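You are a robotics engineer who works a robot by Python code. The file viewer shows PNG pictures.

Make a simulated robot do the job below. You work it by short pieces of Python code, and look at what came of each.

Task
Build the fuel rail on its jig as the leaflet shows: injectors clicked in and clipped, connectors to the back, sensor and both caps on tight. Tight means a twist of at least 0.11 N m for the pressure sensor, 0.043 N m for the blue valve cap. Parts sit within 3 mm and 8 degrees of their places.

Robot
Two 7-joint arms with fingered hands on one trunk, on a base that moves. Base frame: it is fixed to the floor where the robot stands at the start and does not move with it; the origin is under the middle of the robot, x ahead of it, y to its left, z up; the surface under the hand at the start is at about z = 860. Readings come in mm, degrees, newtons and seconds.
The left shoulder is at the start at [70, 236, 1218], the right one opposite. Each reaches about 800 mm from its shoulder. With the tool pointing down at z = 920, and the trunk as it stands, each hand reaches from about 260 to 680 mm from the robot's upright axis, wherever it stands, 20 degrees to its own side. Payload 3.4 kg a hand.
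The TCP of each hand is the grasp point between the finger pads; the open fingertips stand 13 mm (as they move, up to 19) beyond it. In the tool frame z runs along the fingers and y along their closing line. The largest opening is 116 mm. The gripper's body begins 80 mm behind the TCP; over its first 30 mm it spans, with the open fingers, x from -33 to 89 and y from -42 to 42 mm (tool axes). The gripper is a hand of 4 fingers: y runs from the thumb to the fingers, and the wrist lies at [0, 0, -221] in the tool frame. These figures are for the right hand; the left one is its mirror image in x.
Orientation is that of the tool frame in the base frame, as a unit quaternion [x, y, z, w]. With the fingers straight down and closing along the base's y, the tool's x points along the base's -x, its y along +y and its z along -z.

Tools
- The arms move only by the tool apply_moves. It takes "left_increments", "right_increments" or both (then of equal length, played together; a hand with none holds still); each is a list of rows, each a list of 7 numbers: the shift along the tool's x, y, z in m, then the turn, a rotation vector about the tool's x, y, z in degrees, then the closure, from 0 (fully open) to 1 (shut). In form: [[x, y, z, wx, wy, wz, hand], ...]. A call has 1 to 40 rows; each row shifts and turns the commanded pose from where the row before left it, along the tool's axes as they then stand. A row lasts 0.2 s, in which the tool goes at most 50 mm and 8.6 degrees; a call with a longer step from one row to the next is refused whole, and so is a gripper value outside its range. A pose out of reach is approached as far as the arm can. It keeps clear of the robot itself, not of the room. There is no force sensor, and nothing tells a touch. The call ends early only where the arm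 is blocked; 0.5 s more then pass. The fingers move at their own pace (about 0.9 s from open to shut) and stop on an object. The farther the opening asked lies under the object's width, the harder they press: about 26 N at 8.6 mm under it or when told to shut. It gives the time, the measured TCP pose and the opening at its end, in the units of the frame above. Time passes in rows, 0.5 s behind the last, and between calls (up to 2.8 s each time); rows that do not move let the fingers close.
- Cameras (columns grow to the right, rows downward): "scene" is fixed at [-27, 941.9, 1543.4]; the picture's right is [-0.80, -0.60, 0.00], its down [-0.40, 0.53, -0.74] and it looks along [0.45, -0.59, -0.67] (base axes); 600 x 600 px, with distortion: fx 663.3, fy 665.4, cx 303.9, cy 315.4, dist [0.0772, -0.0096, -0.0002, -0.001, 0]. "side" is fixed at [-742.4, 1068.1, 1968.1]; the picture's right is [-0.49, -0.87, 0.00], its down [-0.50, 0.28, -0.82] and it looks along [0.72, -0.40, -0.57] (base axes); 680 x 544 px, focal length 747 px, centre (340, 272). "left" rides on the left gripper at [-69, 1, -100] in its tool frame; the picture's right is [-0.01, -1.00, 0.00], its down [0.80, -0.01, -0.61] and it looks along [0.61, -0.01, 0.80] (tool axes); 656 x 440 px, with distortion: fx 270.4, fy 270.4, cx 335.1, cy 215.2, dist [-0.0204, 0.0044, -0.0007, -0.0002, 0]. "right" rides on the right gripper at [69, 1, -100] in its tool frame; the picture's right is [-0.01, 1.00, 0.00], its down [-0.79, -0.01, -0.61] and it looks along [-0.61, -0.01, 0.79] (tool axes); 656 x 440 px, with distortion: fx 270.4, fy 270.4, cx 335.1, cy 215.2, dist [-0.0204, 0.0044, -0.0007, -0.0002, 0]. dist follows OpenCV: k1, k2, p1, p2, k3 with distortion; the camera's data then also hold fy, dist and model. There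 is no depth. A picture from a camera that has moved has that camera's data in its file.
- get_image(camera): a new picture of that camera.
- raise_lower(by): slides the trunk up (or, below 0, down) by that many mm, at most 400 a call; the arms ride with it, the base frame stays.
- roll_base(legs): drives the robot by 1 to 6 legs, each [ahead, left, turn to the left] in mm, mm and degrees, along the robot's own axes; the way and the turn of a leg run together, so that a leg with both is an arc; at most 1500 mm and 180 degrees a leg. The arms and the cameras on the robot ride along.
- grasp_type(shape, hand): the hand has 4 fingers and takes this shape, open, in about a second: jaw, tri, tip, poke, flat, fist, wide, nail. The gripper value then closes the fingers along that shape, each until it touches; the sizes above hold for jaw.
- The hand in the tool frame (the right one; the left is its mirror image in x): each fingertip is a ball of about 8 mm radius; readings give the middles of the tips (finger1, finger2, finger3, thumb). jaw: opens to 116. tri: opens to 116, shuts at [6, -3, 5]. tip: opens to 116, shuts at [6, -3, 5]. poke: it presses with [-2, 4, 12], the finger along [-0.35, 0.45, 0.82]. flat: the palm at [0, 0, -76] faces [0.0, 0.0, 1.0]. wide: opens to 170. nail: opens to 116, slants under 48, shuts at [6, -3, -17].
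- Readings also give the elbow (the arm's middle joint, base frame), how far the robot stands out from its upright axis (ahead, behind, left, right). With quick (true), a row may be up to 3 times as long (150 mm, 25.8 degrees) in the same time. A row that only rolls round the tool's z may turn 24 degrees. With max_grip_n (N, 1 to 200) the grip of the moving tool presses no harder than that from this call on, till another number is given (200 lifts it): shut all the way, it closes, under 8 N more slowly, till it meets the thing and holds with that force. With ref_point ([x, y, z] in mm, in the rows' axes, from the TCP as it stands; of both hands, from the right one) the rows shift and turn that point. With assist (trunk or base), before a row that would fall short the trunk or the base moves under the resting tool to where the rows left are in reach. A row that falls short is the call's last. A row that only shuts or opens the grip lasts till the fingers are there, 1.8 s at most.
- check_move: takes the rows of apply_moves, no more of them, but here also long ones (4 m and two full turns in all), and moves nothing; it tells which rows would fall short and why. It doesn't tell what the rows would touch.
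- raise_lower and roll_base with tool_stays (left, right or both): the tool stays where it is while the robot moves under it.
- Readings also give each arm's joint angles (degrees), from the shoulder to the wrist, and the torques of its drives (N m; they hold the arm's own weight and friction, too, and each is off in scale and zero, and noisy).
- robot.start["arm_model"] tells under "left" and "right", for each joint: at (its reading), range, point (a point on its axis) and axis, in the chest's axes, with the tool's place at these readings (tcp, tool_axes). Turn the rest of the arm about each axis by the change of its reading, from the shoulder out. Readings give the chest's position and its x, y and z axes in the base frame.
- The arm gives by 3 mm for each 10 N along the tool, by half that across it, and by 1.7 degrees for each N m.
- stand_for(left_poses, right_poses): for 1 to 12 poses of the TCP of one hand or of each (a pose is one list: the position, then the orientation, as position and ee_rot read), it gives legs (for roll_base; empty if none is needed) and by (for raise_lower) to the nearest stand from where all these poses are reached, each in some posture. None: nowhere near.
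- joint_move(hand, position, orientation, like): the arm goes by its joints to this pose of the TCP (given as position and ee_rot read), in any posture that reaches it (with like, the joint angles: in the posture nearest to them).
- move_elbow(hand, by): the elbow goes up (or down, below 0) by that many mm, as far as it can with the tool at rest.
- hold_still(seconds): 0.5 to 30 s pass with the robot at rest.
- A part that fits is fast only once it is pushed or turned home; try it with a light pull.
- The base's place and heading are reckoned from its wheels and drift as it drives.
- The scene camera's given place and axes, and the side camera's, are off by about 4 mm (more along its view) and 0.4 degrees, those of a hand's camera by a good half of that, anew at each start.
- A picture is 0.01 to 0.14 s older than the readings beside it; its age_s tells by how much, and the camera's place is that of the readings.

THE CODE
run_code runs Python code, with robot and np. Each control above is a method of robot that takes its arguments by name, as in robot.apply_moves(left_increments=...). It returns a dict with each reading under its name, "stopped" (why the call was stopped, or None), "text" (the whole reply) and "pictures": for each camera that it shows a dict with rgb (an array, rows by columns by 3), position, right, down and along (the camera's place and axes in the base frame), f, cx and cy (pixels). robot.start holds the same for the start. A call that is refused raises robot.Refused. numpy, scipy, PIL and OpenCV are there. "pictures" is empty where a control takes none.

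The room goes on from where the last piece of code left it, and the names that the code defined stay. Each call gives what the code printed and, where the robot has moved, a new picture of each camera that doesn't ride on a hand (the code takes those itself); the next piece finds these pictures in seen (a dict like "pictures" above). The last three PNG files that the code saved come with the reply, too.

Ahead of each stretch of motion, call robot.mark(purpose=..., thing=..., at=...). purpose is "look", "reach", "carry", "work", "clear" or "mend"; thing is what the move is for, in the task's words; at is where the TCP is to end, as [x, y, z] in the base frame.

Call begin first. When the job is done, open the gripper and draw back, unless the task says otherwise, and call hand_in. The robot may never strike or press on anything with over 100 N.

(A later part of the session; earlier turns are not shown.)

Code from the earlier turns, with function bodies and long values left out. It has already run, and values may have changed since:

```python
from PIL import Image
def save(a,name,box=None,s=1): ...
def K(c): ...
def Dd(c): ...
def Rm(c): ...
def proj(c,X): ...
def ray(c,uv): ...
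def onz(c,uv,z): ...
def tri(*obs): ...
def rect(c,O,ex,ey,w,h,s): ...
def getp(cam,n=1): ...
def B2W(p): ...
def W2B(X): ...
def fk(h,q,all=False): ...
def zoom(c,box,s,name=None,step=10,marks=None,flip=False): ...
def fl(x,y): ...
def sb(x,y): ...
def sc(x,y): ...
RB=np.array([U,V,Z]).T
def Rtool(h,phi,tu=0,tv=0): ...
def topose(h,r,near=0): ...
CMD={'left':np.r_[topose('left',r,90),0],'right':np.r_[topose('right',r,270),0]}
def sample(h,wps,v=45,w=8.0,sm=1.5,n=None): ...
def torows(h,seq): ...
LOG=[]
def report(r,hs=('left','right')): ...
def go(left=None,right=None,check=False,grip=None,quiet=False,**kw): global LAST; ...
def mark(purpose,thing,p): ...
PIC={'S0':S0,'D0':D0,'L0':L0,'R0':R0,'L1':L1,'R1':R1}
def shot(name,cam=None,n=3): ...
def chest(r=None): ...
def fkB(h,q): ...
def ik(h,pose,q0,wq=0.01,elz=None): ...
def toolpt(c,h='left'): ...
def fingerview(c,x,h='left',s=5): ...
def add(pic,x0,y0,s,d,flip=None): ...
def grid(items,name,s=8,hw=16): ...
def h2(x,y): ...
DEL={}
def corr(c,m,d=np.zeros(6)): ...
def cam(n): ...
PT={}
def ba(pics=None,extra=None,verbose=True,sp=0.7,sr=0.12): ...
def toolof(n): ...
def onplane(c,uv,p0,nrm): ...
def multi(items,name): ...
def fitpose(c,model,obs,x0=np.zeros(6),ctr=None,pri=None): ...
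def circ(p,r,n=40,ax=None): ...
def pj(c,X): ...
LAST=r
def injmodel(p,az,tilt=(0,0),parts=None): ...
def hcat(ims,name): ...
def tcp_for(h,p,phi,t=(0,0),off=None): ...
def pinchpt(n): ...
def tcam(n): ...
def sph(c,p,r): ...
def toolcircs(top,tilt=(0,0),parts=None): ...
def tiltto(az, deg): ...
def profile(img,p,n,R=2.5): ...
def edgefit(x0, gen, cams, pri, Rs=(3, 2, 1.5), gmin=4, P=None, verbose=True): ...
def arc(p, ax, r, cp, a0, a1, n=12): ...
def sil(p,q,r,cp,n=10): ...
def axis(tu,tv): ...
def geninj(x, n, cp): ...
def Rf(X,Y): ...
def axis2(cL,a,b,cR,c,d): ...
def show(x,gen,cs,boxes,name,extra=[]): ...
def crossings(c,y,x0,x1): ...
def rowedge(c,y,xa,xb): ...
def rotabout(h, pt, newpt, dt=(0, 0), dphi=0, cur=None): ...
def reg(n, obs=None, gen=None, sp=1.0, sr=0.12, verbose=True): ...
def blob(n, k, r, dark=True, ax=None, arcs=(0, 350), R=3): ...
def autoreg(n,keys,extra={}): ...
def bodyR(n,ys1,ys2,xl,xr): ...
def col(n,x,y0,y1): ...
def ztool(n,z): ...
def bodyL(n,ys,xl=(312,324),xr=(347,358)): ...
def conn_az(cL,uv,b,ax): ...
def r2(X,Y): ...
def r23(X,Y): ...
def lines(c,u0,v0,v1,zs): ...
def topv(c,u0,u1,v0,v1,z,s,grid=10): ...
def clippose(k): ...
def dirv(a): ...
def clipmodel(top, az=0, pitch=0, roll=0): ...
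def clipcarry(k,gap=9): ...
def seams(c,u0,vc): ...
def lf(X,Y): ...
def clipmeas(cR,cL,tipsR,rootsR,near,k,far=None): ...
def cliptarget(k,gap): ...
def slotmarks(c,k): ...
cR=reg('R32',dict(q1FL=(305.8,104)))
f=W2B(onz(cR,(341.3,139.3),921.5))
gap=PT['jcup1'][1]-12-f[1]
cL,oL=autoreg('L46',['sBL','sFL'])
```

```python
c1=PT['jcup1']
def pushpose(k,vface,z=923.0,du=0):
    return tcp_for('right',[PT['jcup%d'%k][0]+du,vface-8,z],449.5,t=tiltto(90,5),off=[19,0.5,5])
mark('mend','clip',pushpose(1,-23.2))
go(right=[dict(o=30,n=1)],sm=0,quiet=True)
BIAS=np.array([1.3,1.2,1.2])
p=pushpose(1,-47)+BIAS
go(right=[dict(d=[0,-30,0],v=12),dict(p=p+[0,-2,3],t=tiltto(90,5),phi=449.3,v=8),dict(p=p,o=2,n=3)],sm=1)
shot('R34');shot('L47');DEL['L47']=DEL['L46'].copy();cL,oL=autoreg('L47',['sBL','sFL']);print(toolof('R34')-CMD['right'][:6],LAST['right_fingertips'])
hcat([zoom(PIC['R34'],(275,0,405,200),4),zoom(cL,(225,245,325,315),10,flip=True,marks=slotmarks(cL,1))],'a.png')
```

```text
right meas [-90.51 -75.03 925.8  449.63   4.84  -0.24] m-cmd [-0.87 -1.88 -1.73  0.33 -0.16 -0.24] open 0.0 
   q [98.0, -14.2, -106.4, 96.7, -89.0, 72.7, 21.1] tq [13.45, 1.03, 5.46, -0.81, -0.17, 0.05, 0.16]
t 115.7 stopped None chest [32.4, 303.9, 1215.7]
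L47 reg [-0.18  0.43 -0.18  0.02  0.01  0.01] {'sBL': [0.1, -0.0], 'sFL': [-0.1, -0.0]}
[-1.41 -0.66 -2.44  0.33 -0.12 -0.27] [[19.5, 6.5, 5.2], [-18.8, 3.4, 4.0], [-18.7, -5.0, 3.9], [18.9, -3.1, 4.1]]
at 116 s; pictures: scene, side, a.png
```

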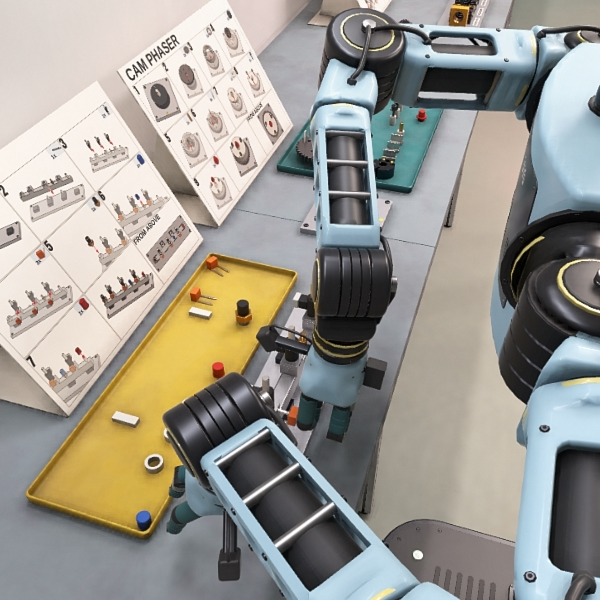

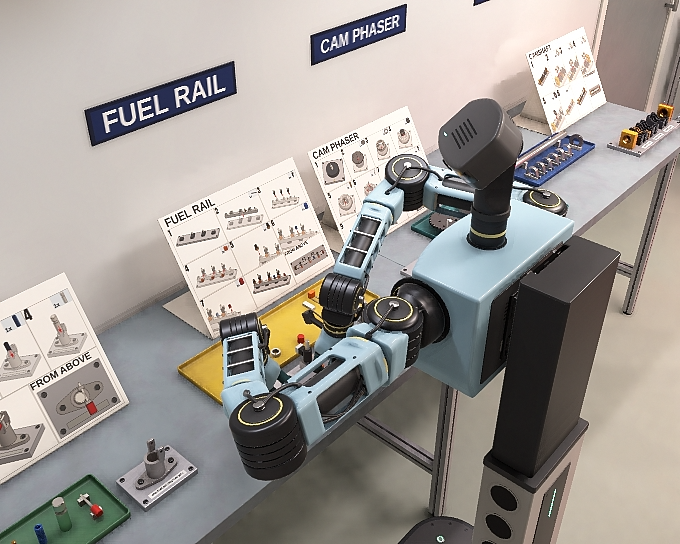

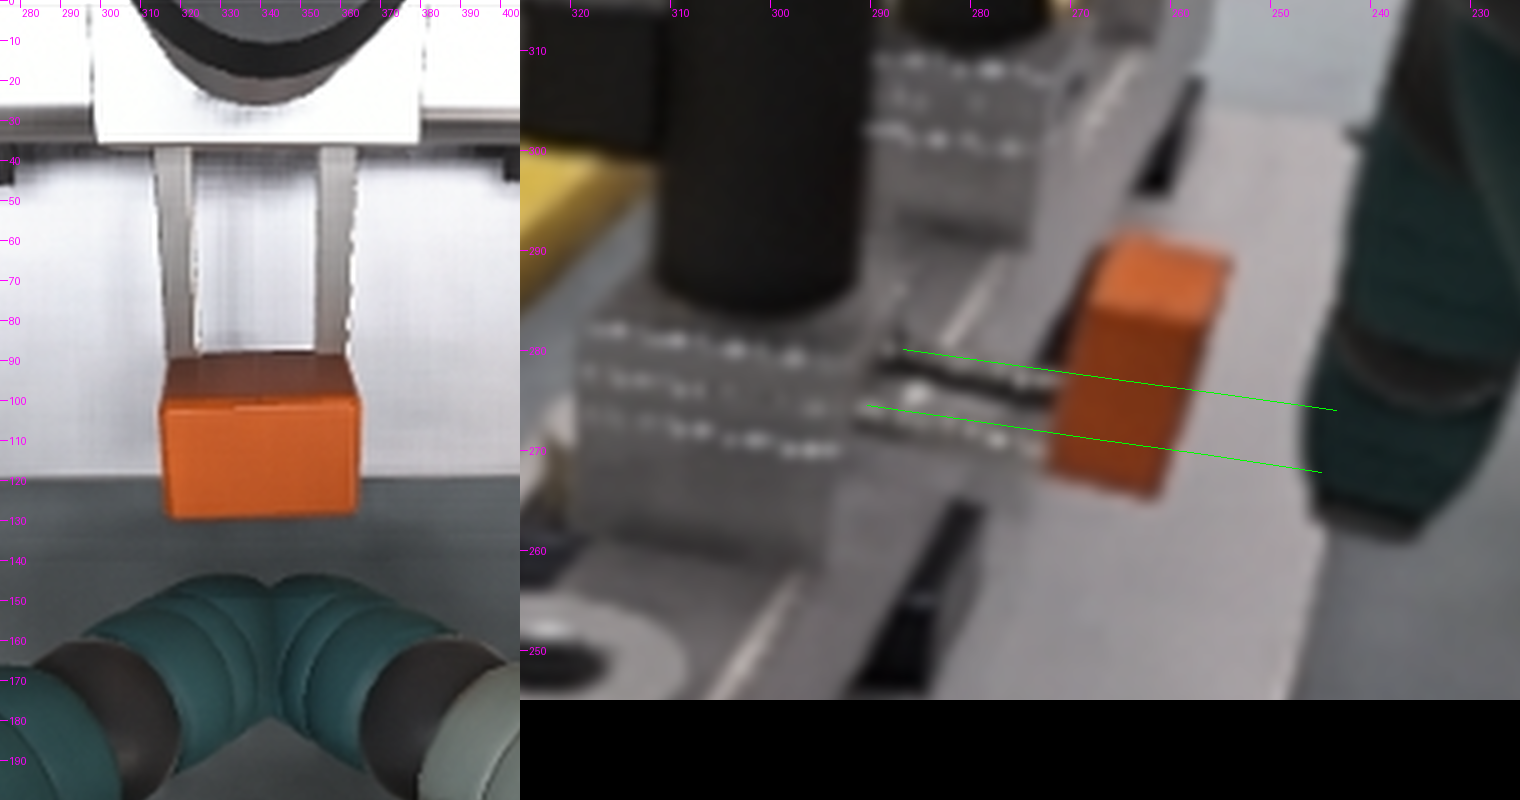

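```python
mark('work','clip',pushpose(1,-23.2))
go(right=[dict(d=[-0.7,5,0.8],v=3),dict(d=[0,15,0.3],v=2.5)],sm=1)
shot('R35');shot('L48');DEL['L48']=DEL['L47'].copy();cL,oL=autoreg('L48',['sBL','sFL']);print(toolof('R35')-CMD['right'][:6])
hcat([zoom(PIC['R35'],(275,20,405,200),4),zoom(cL,(235,245,335,315),10,flip=True,marks=slotmarks(cL,1))],'a.png')
```

```text
right meas [-91.55 -54.82 927.8  449.63   4.84  -0.24] m-cmd [-1.21 -1.66 -0.83  0.33 -0.16 -0.24] open 0.0 
   q [97.7, -13.3, -106.4, 94.1, -88.4, 72.9, 17.4] tq [14.16, 1.1, 5.74, -1.21, -0.02, 0.14, 0.09]
t 117.8 stopped None chest [32.5, 303.9, 1215.7]
L48 reg [-0.1   0.41 -0.2   0.02  0.01  0.01] {'sBL': [0.1, -0.0], 'sFL': [-0.0, -0.0]}
[-0.64 -1.87 -1.22  0.3  -0.13 -0.19]
at 118 s; pictures: scene, side, a.png
```

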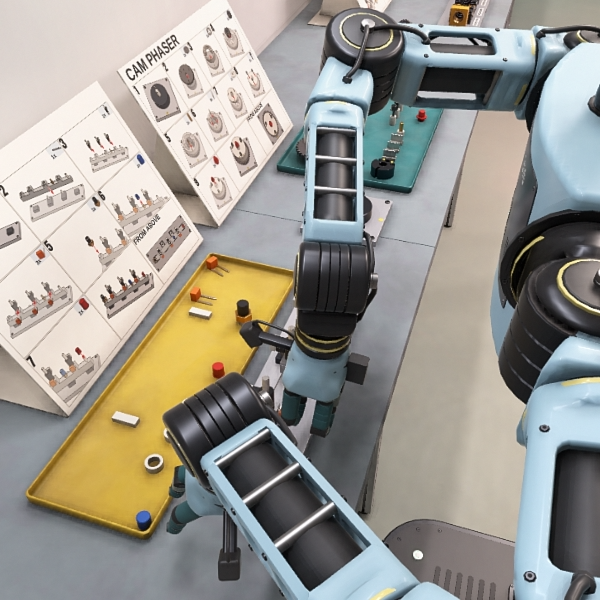

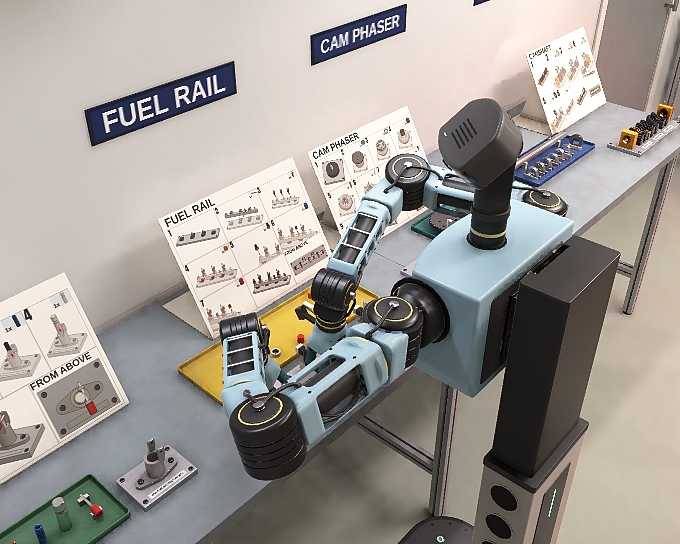

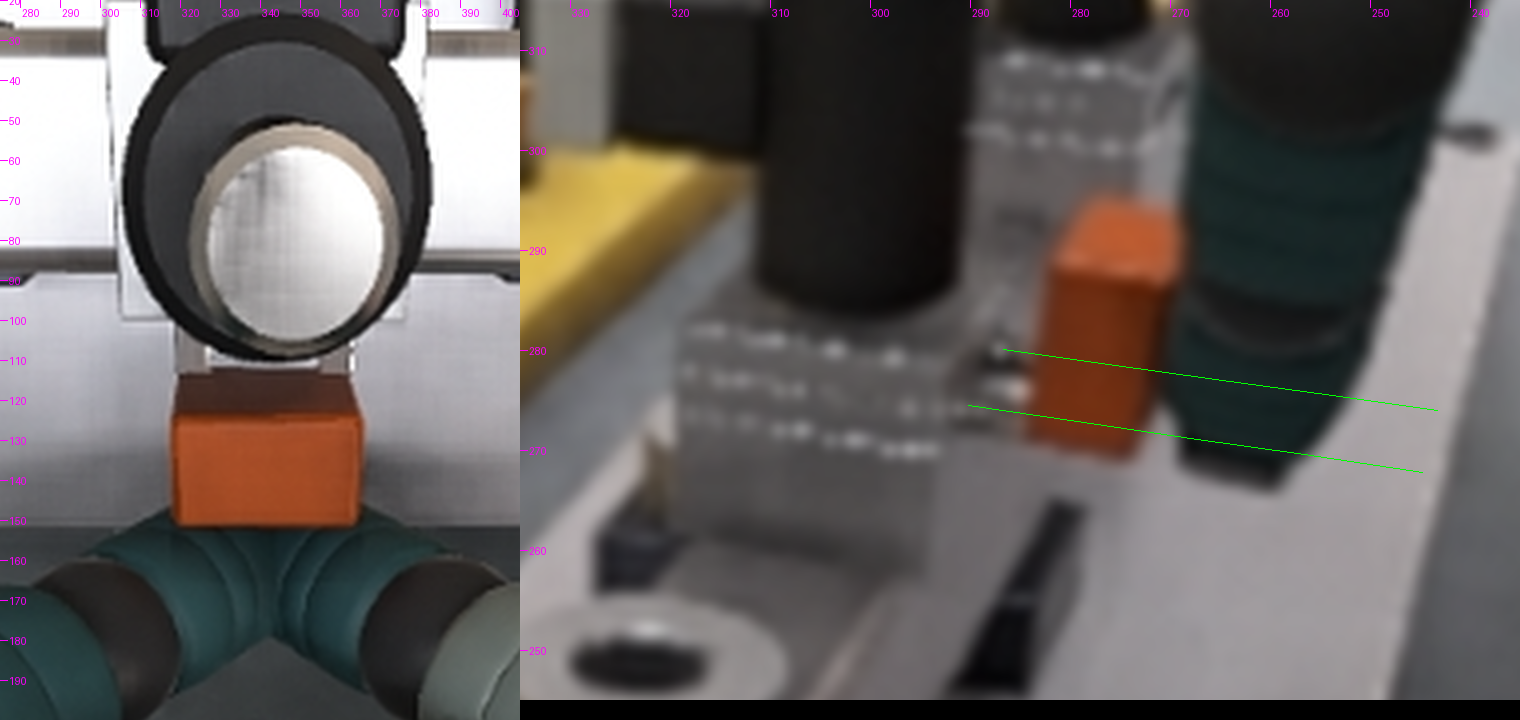

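```python
go(right=[dict(d=[0,8,0],v=1.5)],sm=1)
shot('R36');shot('L49');DEL['L49']=DEL['L48'].copy();cL,oL=autoreg('L49',['sBL','sFL']);print(toolof('R36')-CMD['right'][:6])
hcat([zoom(PIC['R36'],(275,20,405,200),4),zoom(cL,(235,245,335,315),10,flip=True,marks=slotmarks(cL,1))],'a.png')
```

```text
right meas [-90.55 -46.92 927.4  449.75   4.84  -0.23] m-cmd [-0.21 -1.76 -1.23  0.45 -0.16 -0.23] open 0.0 
   q [97.5, -12.9, -106.5, 93.0, -88.2, 72.9, 15.9] tq [14.28, 1.42, 4.33, -2.02, -0.81, 0.27, 0.15]
t 119.8 stopped None chest [32.4, 304.0, 1214.6]
L49 reg [-0.12  0.43 -0.21  0.02  0.01  0.01] {'sBL': [0.1, -0.0], 'sFL': [-0.0, -0.0]}
[-1.   -2.52 -1.39  0.39 -0.16 -0.1 ]
at 120 s; pictures: scene, side, a.png
```

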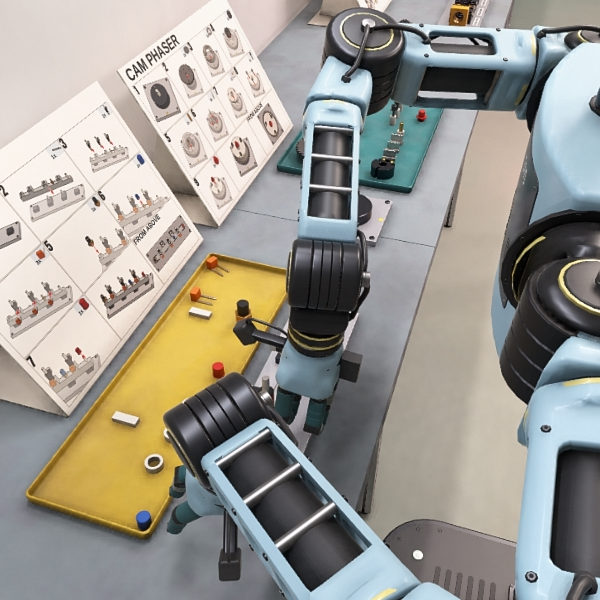

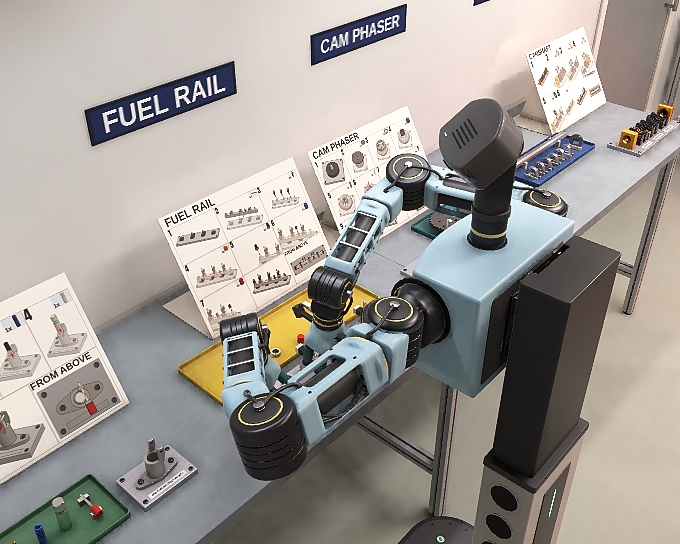

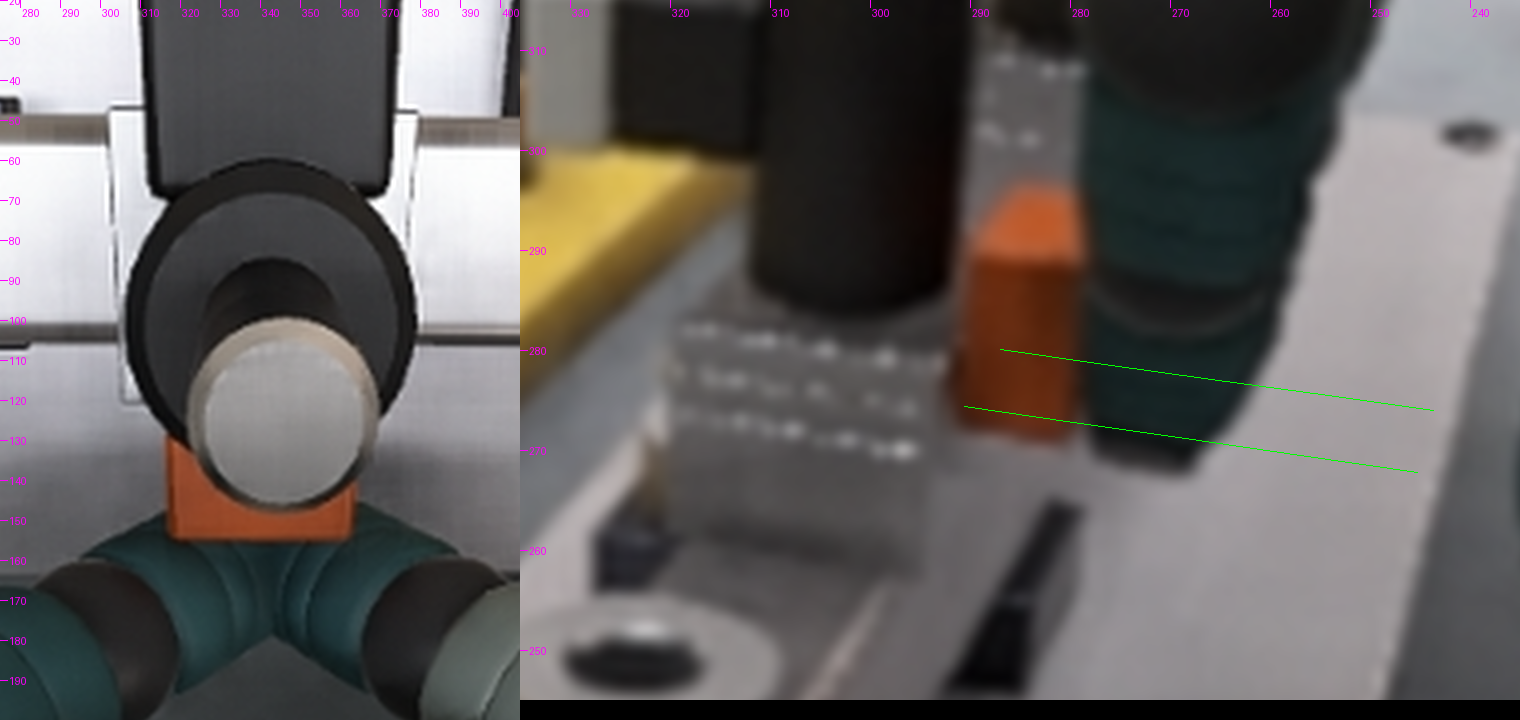

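```python
go(right=[dict(d=[0,2.2,0],v=1.2)],sm=0.5)
shot('R37');shot('L50');DEL['L50']=DEL['L49'].copy();cL,oL=autoreg('L50',['sBL','sFL']);print(toolof('R37')-CMD['right'][:6])
hcat([zoom(PIC['R37'],(275,20,405,200),4),zoom(cL,(255,245,335,315),10,flip=True,marks=slotmarks(cL,1))],'a.png')
for n in ['L49','L50']:
    print(n,PIC[n]['rgb'][276:280,276:298].astype(float).mean(0)[:,0].round().astype(int)-PIC[n]['rgb'][276:280,276:298].astype(float).mean(0)[:,2].round().astype(int),PIC[n]['rgb'][290:294,306:318].astype(float).mean((0,2)).round())
```

```text
right meas [-90.36 -46.35 927.7  449.75   4.84  -0.23] m-cmd [-0.02 -3.4  -0.93  0.45 -0.16 -0.23] open 0.0 
   q [97.5, -12.8, -106.5, 92.8, -88.1, 72.9, 15.5] tq [15.98, 2.57, 4.21, -2.42, -1.46, 0.47, 0.11]
t 120.7 stopped None chest [31.5, 302.9, 1215.3]
L50 reg [-0.15  0.39 -0.23  0.02  0.01  0.01] {'sBL': [0.1, -0.0], 'sFL': [-0.0, -0.0]}
[ 0.38 -3.62 -0.7   0.53 -0.25 -0.25]
L49 [-11  -8   4  25  52  71  79  83  83  83  81  80  77  71  62  46  28  15
   7   4   3   4] [ 27.  28.  28.  28.  29.  34.  61.  94. 104. 104.  97.  90.]
L50 [-12 -11  -6  10  36  64  81  86  88  89  88  86  83  80  72  58  39  20
  11   6   4   3] [ 28.  29.  30.  30.  31.  33.  55.  92. 107. 108. 101.  94.]
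at 121 s; pictures: scene, side, a.png
```

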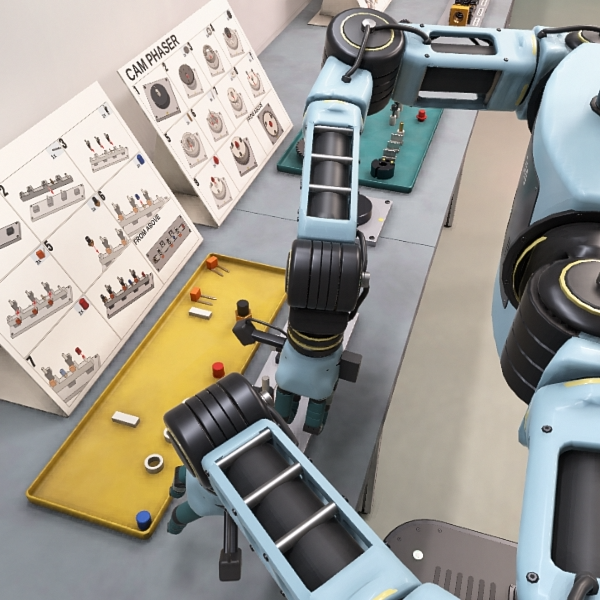

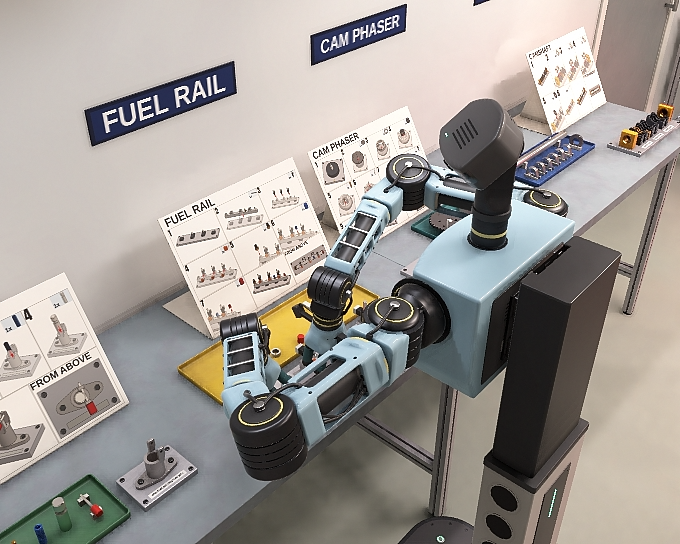

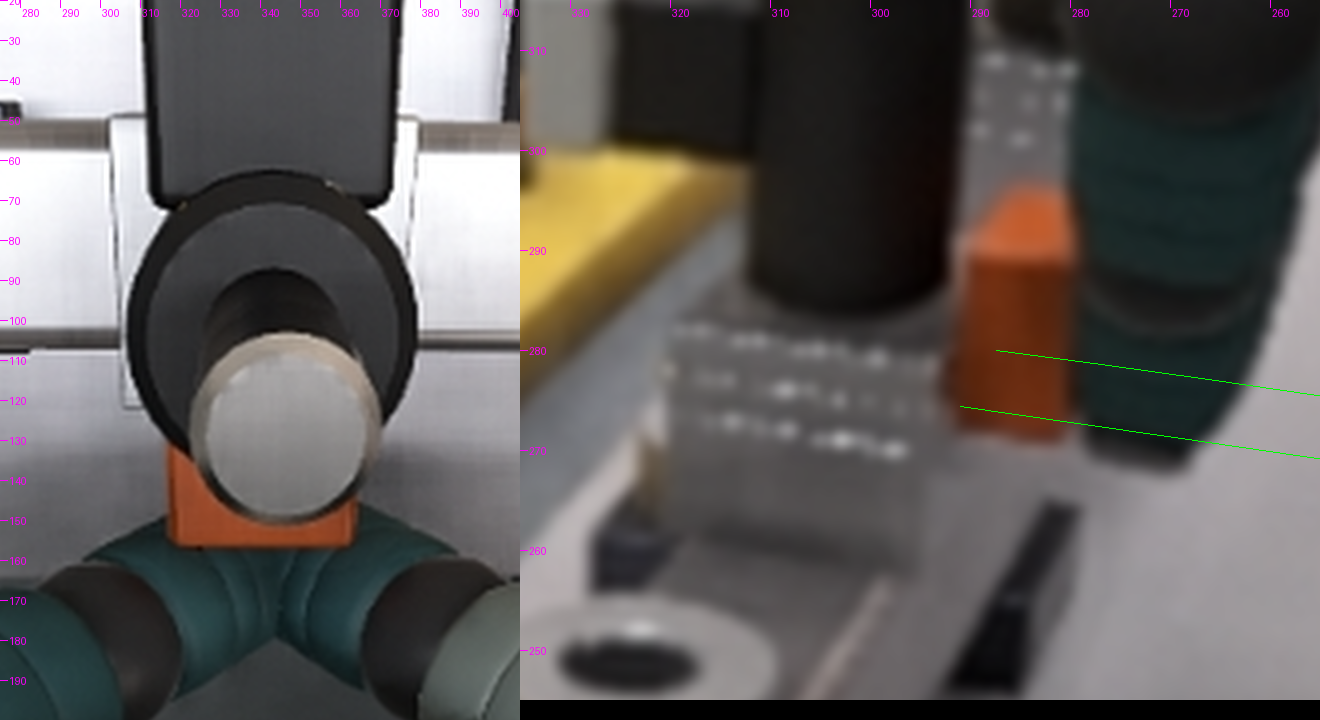

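```python
def coledge(c,x,ya,yb,ch=None):
    g=c['rgb'][ya:yb+1,x-2:x+3].astype(float).mean(1);g=g.mean(1) if ch is None else g[:,0]-g[:,2]
    d=np.abs(np.diff(g));i=d.argmax();lo,hi=max(i-1,0),min(i+2,len(d));return ya+.5+(np.arange(lo,hi)*d[lo:hi]).sum()/d[lo:hi].sum()
for n,fl_,bl,br in [('R36',(305.5,120.6),(302,46.7),(379.6,47.3)),('R37',(306,121.9),(302.4,48.7),(379.3,49.2))]:
    c=reg(n,dict(q1FL=fl_,q1BL=bl,q1BR=br),sp=2)
    y=coledge(c,326,150,162,'o');print(y,W2B(onz(c,(326,y),935.05))-PT['q1FL'],W2B(c['position']))
zoom(PIC['R37'],(295,110,345,165),14,'a.png')
```

```text
R36 reg [-1.9  -0.21  0.97  0.    0.01  0.1 ] {'q1FL': [0.5, 0.1], 'q1BL': [-0.3, 0.3], 'q1BR': [-0.1, -0.5]}
154.68371607515658 [  7.55 -10.25   9.05] [ -92.16   11.79 1031.88]
R37 reg [-2.78  0.84  0.89  0.01  0.01  0.06] {'q1FL': [0.3, 0.0], 'q1BL': [-0.3, 0.3], 'q1BR': [0.0, -0.3]}
156.5945179584121 [  7.5  -10.6    9.05] [ -92.49   12.55 1032.39]
at 121 s; pictures: a.png
```

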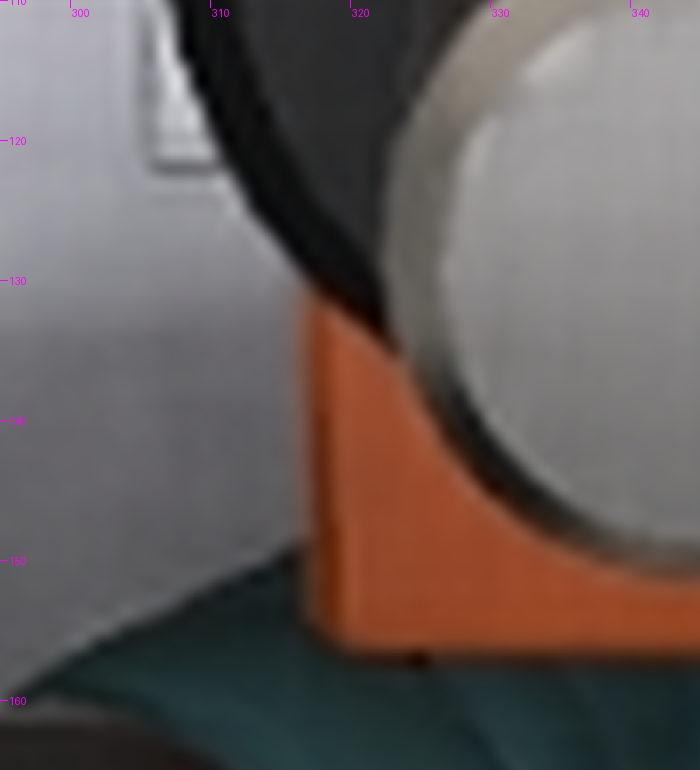

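```python
def pinchpose(k,back=7.3,z=929.5):
    c=PT['jcup%d'%k];return tcp_for('right',[c[0],c[1]-12-back,z],449.5,t=tiltto(90,5),off=[19,1.2,5])+np.array([0.6,1.5,1.2])
go(right=[dict(d=[0,-5,2],n=1.5),dict(d=[0,0,2],o=27,n=2),dict(p=pinchpose(1),v=6)],sm=1,quiet=True)
go(right=[dict(o=6,n=1)],sm=0,quiet=True)
shot('R38');shot('L51');print(LAST['right_grip_width'],LAST['right_joint torques'])
go(right=[dict(d=[0,-3.5,0],v=2)],sm=0.5)
shot('R39');shot('L52')
hcat([zoom(PIC['R38'],(285,60,395,200),4),zoom(PIC['R39'],(285,60,395,200),4),zoom(PIC['L51'],(270,245,335,315),6,flip=True),zoom(PIC['L52'],(270,245,335,315),6,flip=True)],'a.png')
for n in ['L51','L52']: print(n,PIC[n]['rgb'][290:294,306:318].astype(float).mean((0,2)).round())
```

```text
11.5 [14.3, 1.33, 5.13, -1.11, -0.17, 0.1, 0.15]
right meas [-91.61 -43.5  933.4  449.75   4.84  -0.23] m-cmd [-0.56 -1.65 -0.63  0.45 -0.16 -0.23] open 11.1 
   q [97.9, -12.8, -105.9, 92.4, -87.7, 73.5, 15.1] tq [14.86, 0.53, 5.23, -1.05, -0.1, 0.04, 0.14]
t 125.4 stopped None chest [33.2, 303.3, 1215.5]
L51 [ 25.  27.  27.  28.  29.  45.  82. 109. 114. 107.  96.  89.]
L52 [ 27.  28.  30.  30.  31.  46.  84. 112. 118. 110.  99.  92.]
at 125 s; pictures: scene, side, a.png
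```

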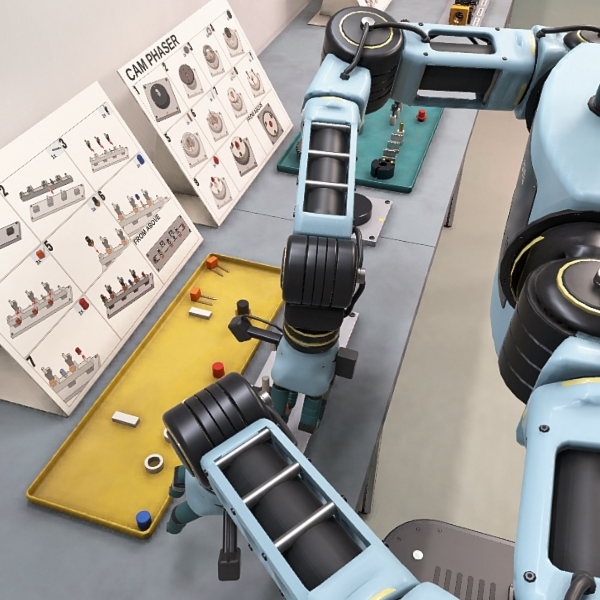

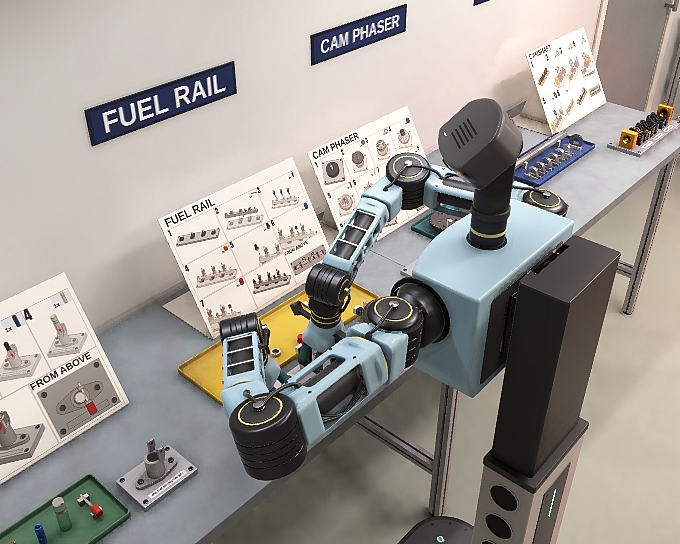

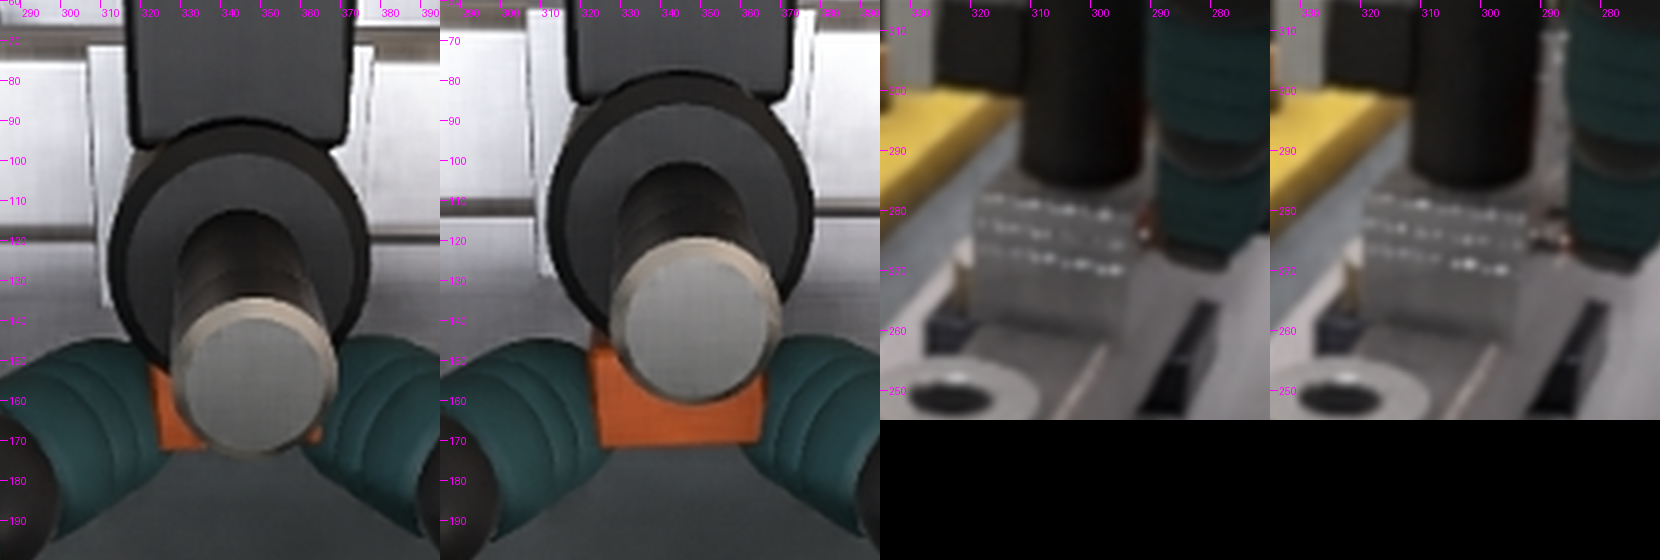

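```python
for n,fl_,bl,br in [('R38',(310.4,136.6),(306.6,71.5),(378.3,71.3)),('R39',(309.6,128.6),(306.3,62.3),(378.8,62.2))]:
    c=reg(n,dict(q1FL=fl_,q1BL=bl,q1BR=br),sp=2)
    y=coledge(c,328,166,178,'o');print(y,W2B(onz(c,(328,y),935.05))-PT['q1FL'],W2B(c['position']))
def wrench(h,r,r0):
    q=np.array(r[h+'_joint angles']);c,Rc=chest(r);p,R,pts,axs=fk(h,q,True)
    J=np.array([np.r_[np.cross(a,p-pt)/1000,a] for a,pt in zip(axs,pts)])
    d=np.array(r[h+'_joint torques'])-np.array(r0[h+'_joint torques']);w=1/np.array([.7,.7,.5,.35,.08,.08,.04])
    A=np.vstack([J*w[:,None],np.c_[np.zeros((3,3)),np.eye(3)/.15]]);x=np.linalg.lstsq(A,np.r_[d*w,0,0,0],rcond=None)[0]
    return RB.T@Rc@x[:3],RB.T@Rc@x[3:]
for i in range(-14,0):
    cm,r=LOG[i];print(i,cm['right'][:3],topose('right',r,450)[:3]-cm['right'][:3],r['right_joint torques'],r['right_grip_width'])
hcat([zoom(PIC[n],(275,262,305,298),14,flip=True) for n in ['L49','L50','L51','L52']],'a.png')
```

```text
R38 reg [-2.56  0.85  1.38  0.01  0.02  0.02] {'q1FL': [-0.1, 0.4], 'q1BL': [0.2, -0.0], 'q1BR': [-0.2, -0.2]}
172.45173745173744 [  7.1  -11.89   9.05] [ -93.16   19.57 1036.88]
R39 reg [-2.29  0.08  1.31  0.    0.02  0.06] {'q1FL': [0.3, 0.9], 'q1BL': [0.0, -0.1], 'q1BR': [-0.3, -0.3]}
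171.6235741444867 [  7.13 -14.66   9.05] [ -93.22   16.7  1037.31]
-14 [188.81 170.17 913.8 ] [-0.94 -1.52 -0.1 ] [19.58, -0.29, 5.1, -1.32, 0.06, 0.06, 0.14] 9.8
-13 [-88.78 -74.   936.5 ] [-0.13 -1.9  -0.6 ] [13.97, 0.79, 5.36, -1.09, -0.04, 0.0, 0.11] 10.6
-12 [-90.43 -66.65 934.6 ] [-3.05 -1.88 -3.  ] [14.1, 0.69, 5.19, -0.67, -0.08, 0.03, 0.14] 9.8
-11 [-90.13 -65.65 935.2 ] [-0.49 -1.63 -2.  ] [13.25, 1.3, 5.09, -1.24, -0.14, 0.0, 0.1] 9.1
-10 [-90.03 -51.85 935.7 ] [-0.65 -0.41 -1.1 ] [13.93, 0.44, 5.32, -0.93, -0.03, 0.06, 0.12] 9.9
-9 [-89.98 -34.46 935.3 ] [-2.56 -1.85 -0.8 ] [15.21, 0.54, 5.04, -1.43, -0.33, 0.09, 0.12] 6.4
-8 [-89.98 -34.46 935.3 ] [-2.72 -1.38 -1.3 ] [14.66, 0.49, 5.49, -0.98, -0.05, 0.01, 0.15] 30.8
-7 [-89.64 -73.16 927.53] [-0.87 -1.88 -1.73] [13.45, 1.03, 5.46, -0.81, -0.17, 0.05, 0.16] 0.0
-6 [-90.34 -53.16 928.63] [-1.21 -1.66 -0.83] [14.16, 1.1, 5.74, -1.21, -0.02, 0.14, 0.09] 0.0
-5 [-90.34 -45.16 928.63] [-0.21 -1.76 -1.23] [14.28, 1.42, 4.33, -2.02, -0.81, 0.27, 0.15] 0.0
-4 [-90.34 -42.96 928.63] [-0.02 -3.4  -0.93] [15.98, 2.57, 4.21, -2.42, -1.46, 0.47, 0.11] 0.0
-3 [-91.04 -38.35 934.03] [ 0.44 -1.26 -1.83] [13.31, 0.57, 5.26, -1.16, -0.14, 0.03, 0.12] 26.5
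-2 [-91.04 -38.35 934.03] [ 0.16 -1.17 -2.03] [14.3, 1.33, 5.13, -1.11, -0.17, 0.1, 0.15] 11.5
-1 [-91.04 -41.85 934.03] [-0.56 -1.65 -0.63] [14.86, 0.53, 5.23, -1.05, -0.1, 0.04, 0.14] 11.1
at 125 s; pictures: a.png
```

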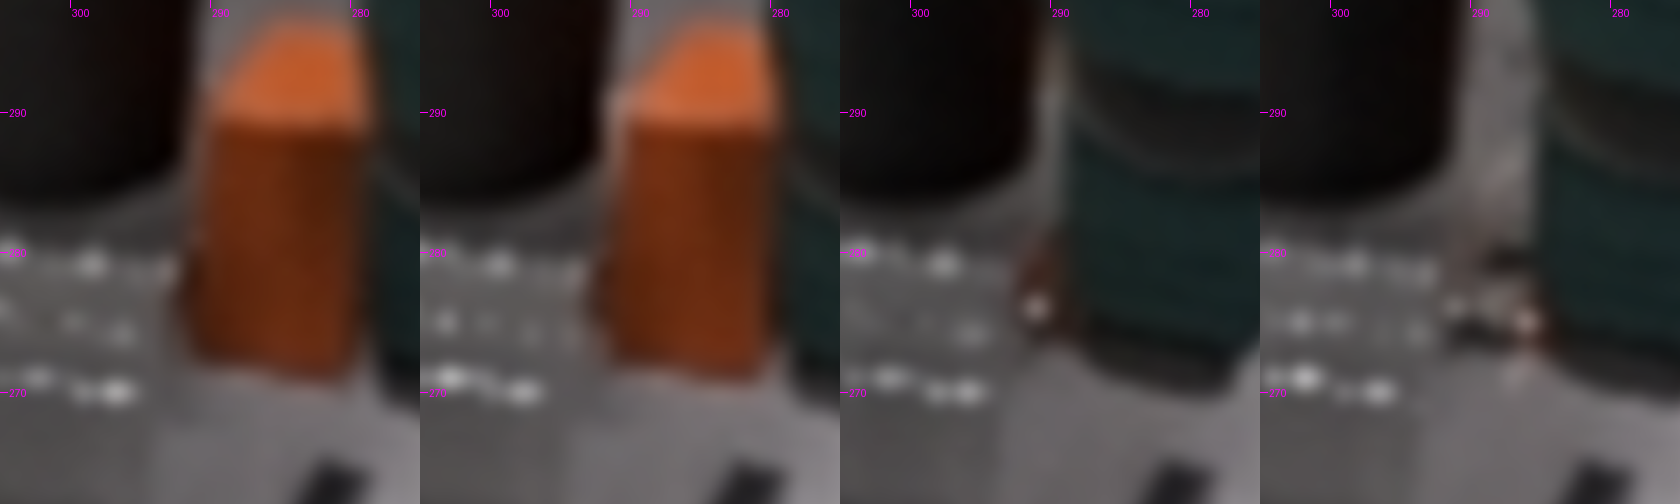

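```python
import inspect
cL=shot('L53');cR=shot('R40')
Image.fromarray(cL['rgb'][::-1,::-1]).resize((1312,880),Image.LANCZOS).save('a.png')
Image.fromarray(cR['rgb']).resize((1312,880),Image.LANCZOS).save('b.png')
zoom(cL,(240,230,360,350),8,'c.png',flip=True)
print(LAST['text'])
```

```text
time: 125.4
left_position: [259.4, 674.7, 934.3]
left_ee_rot: [0.891, -0.426, 0.141, 0.067]
left_grip_width: 115.9
left_shape: tri
left_fingertips: [[-19.4, 66.8, 4.9], [18.6, 65.6, 5.0], [18.8, -66.2, 4.6], [-17.4, -66.0, 6.1]]
left_joint angles: [92.9, 96.5, -108.1, 135.6, -91.5, 64.2, 56.9]
left_joint torques: [3.67, -0.78, 4.34, 1.3, 0.09, -0.22, -0.17]
left_elbow: [-71.1, 807.0, 1207.8]
right_position: [280.5, 536.8, 933.4]
right_ee_rot: [0.986, 0.161, 0.042, -0.005]
right_grip_width: 11.1
right_shape: jaw
right_fingertips: [[18.7, 16.5, 3.5], [-18.6, 4.5, 0.9], [-18.8, -5.3, 1.8], [18.7, -12.5, 4.3]]
right_joint angles: [97.9, -12.8, -105.9, 92.4, -87.7, 73.5, 15.1]
right_joint torques: [14.86, 0.53, 5.23, -1.05, -0.1, 0.04, 0.14]
right_elbow: [391.1, 267.4, 1243.4]
right joints allow a turn about the tool's z of: [160.0, -180.0]
trunk travel left (down, up): [-725.0, 215.0]
robot x, y, heading: [32.5, 302.2, 19.1]
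stands out: [419.0, 263.0, 579.0, 297.0]
chest position: [33.2, 303.3, 1215.5]
chest axes: [[0.9449, 0.3275, -0.002], [-0.3275, 0.9448, -0.002], [0.0012, 0.0026, 1.0]]
at 125 s; pictures: a.png, b.png, c.png
```

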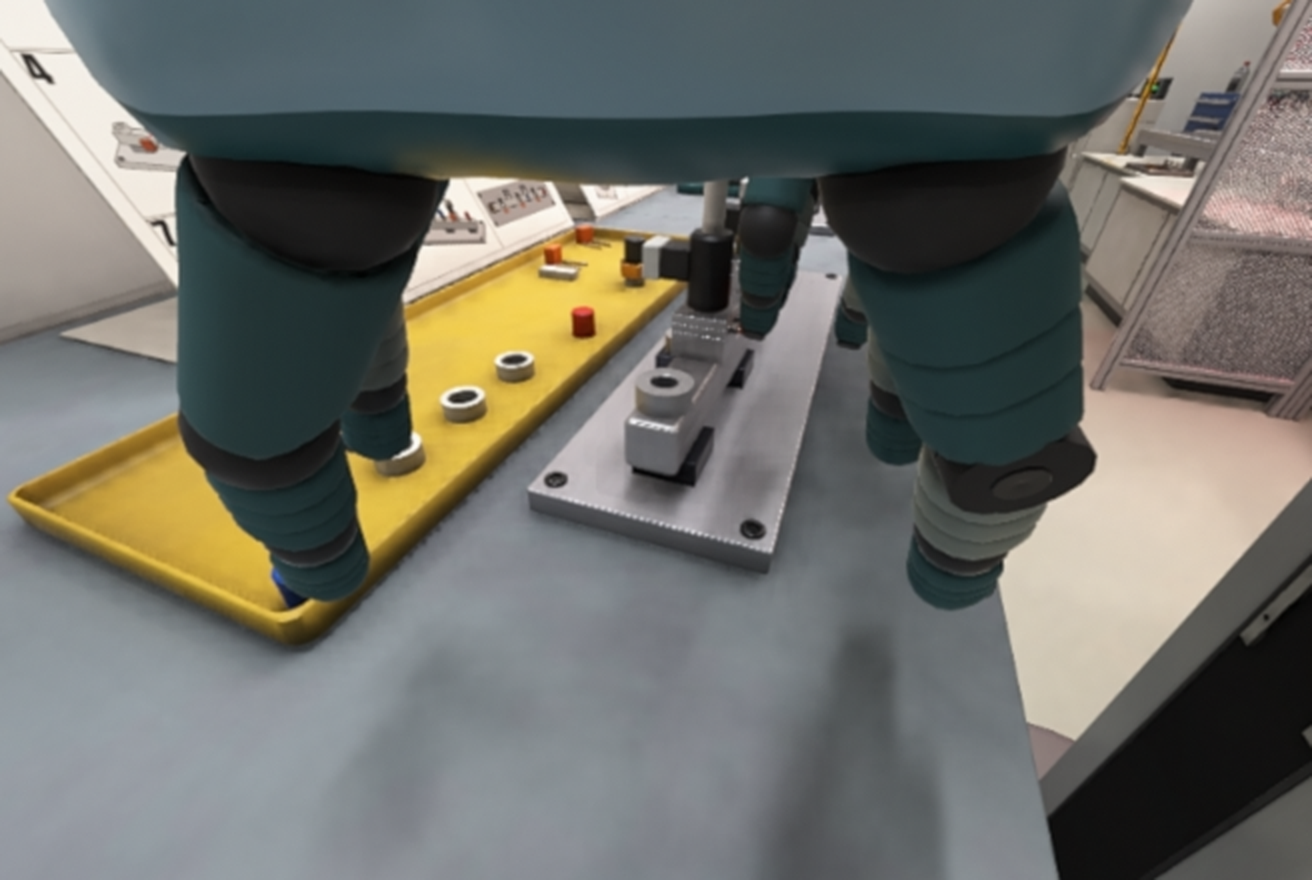

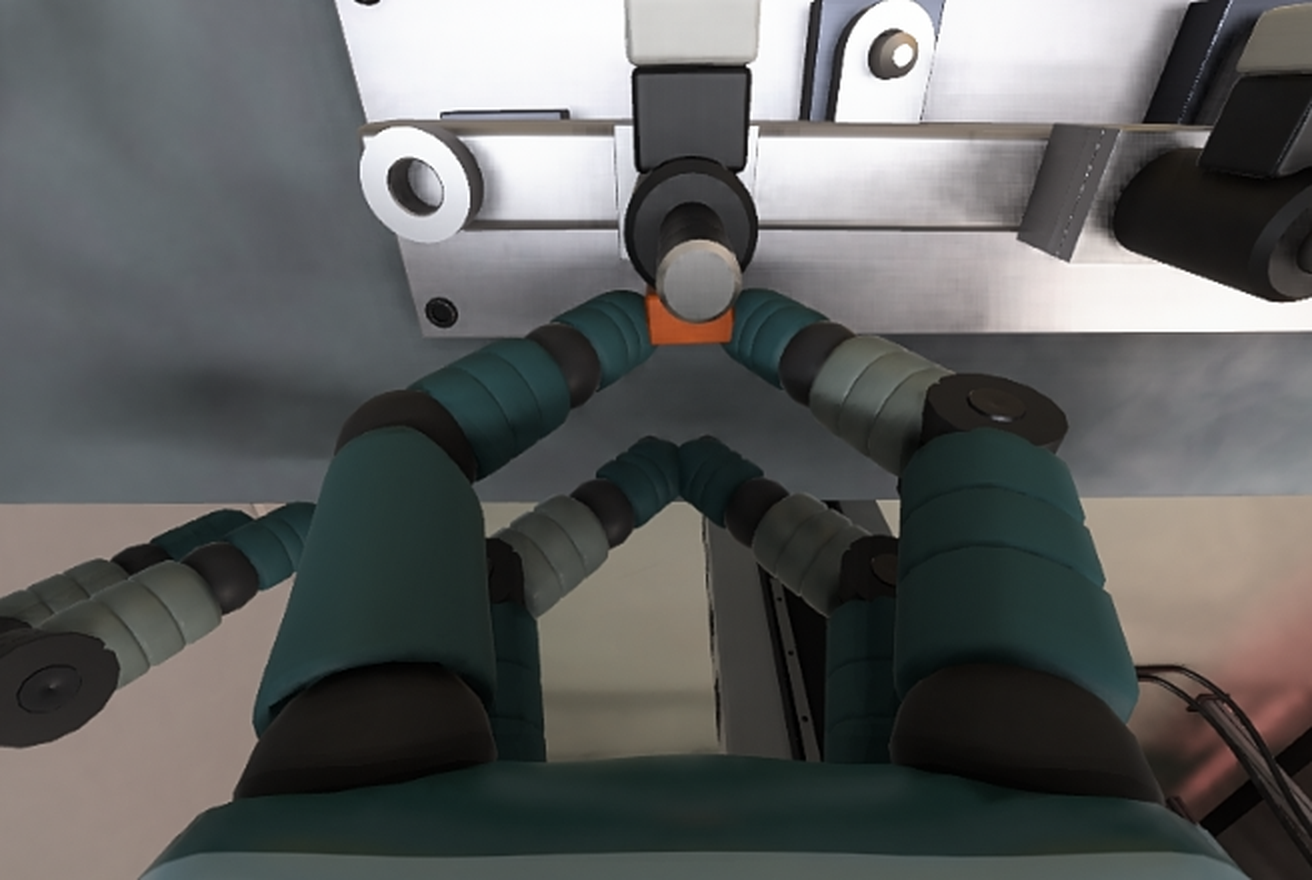

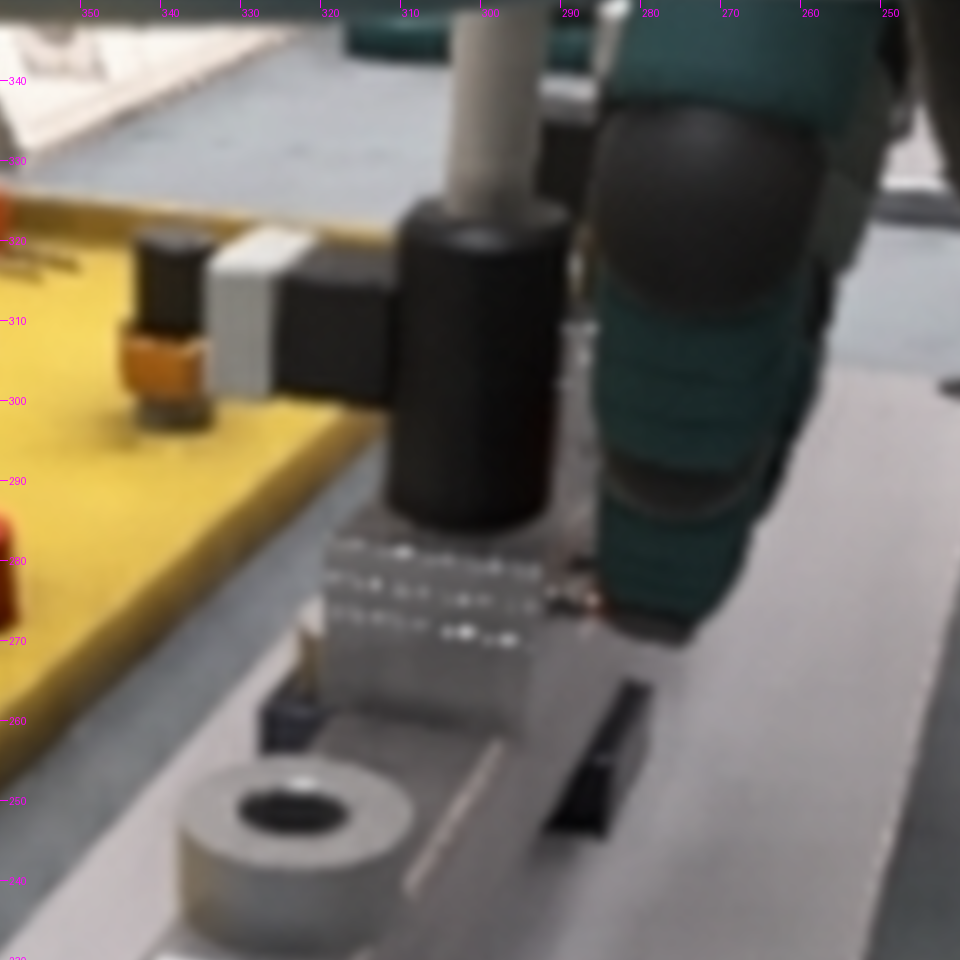

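```python
for n in ['L47','L48','L49','L50','L51','L52']:
    print(n,PIC[n]['cmd'], n in DEL)
for n in ['R34','R35','R36','R37','R38','R39','R40']:
    print(n,PIC[n]['cmd'],PIC[n]['meas'], n in DEL)
for cm,r in LOG[-9:]:
    print(cm['right'],r['time'],r['right_joint torques'],r['right_grip_width'])
ims=[zoom(PIC[n],(265,255,315,305),8,flip=True) for n in ['L48','L49','L50']]
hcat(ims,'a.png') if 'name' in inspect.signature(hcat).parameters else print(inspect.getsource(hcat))
ims=[zoom(PIC[n],(310,110,380,200),6) for n in ['R36','R37','R38','R39']]
hcat(ims,'b.png')
print(pushpose(1,-23.2)+BIAS)
```

```text
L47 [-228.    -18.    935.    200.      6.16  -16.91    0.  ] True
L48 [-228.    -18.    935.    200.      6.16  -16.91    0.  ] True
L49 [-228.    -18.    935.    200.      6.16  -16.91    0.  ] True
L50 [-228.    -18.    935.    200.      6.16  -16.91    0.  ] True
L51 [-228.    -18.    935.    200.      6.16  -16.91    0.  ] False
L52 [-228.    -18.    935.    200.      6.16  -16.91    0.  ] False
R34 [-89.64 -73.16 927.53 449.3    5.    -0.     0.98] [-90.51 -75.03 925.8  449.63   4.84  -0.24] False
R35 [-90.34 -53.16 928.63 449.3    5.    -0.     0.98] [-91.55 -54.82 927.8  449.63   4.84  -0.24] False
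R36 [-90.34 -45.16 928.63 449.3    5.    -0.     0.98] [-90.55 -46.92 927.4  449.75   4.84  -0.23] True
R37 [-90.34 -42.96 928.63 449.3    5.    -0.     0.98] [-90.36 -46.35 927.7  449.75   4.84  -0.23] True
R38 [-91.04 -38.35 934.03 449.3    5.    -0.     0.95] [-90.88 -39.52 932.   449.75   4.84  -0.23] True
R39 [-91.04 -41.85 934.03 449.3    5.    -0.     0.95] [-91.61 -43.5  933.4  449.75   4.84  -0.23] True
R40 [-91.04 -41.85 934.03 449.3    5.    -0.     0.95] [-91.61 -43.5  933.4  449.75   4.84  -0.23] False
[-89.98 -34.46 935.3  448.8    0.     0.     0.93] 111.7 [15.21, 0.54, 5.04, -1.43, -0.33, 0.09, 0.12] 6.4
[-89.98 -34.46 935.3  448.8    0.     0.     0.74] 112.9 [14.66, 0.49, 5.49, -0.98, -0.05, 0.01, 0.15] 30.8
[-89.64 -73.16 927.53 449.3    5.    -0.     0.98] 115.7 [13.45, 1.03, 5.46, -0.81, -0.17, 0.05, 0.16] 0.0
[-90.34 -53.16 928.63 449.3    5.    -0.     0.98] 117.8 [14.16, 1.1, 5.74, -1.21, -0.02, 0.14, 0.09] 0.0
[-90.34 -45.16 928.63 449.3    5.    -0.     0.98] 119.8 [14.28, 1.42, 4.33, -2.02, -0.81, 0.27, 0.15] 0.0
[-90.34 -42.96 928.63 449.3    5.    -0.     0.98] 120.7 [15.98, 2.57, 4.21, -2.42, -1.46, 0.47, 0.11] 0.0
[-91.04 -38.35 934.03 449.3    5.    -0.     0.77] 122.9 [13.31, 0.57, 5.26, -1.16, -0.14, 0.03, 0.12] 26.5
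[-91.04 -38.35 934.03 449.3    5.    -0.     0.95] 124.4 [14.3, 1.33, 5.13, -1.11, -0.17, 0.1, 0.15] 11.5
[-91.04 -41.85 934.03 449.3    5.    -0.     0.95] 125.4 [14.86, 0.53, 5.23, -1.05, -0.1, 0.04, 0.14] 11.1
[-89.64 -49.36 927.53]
at 125 s; pictures: a.png, b.png
```

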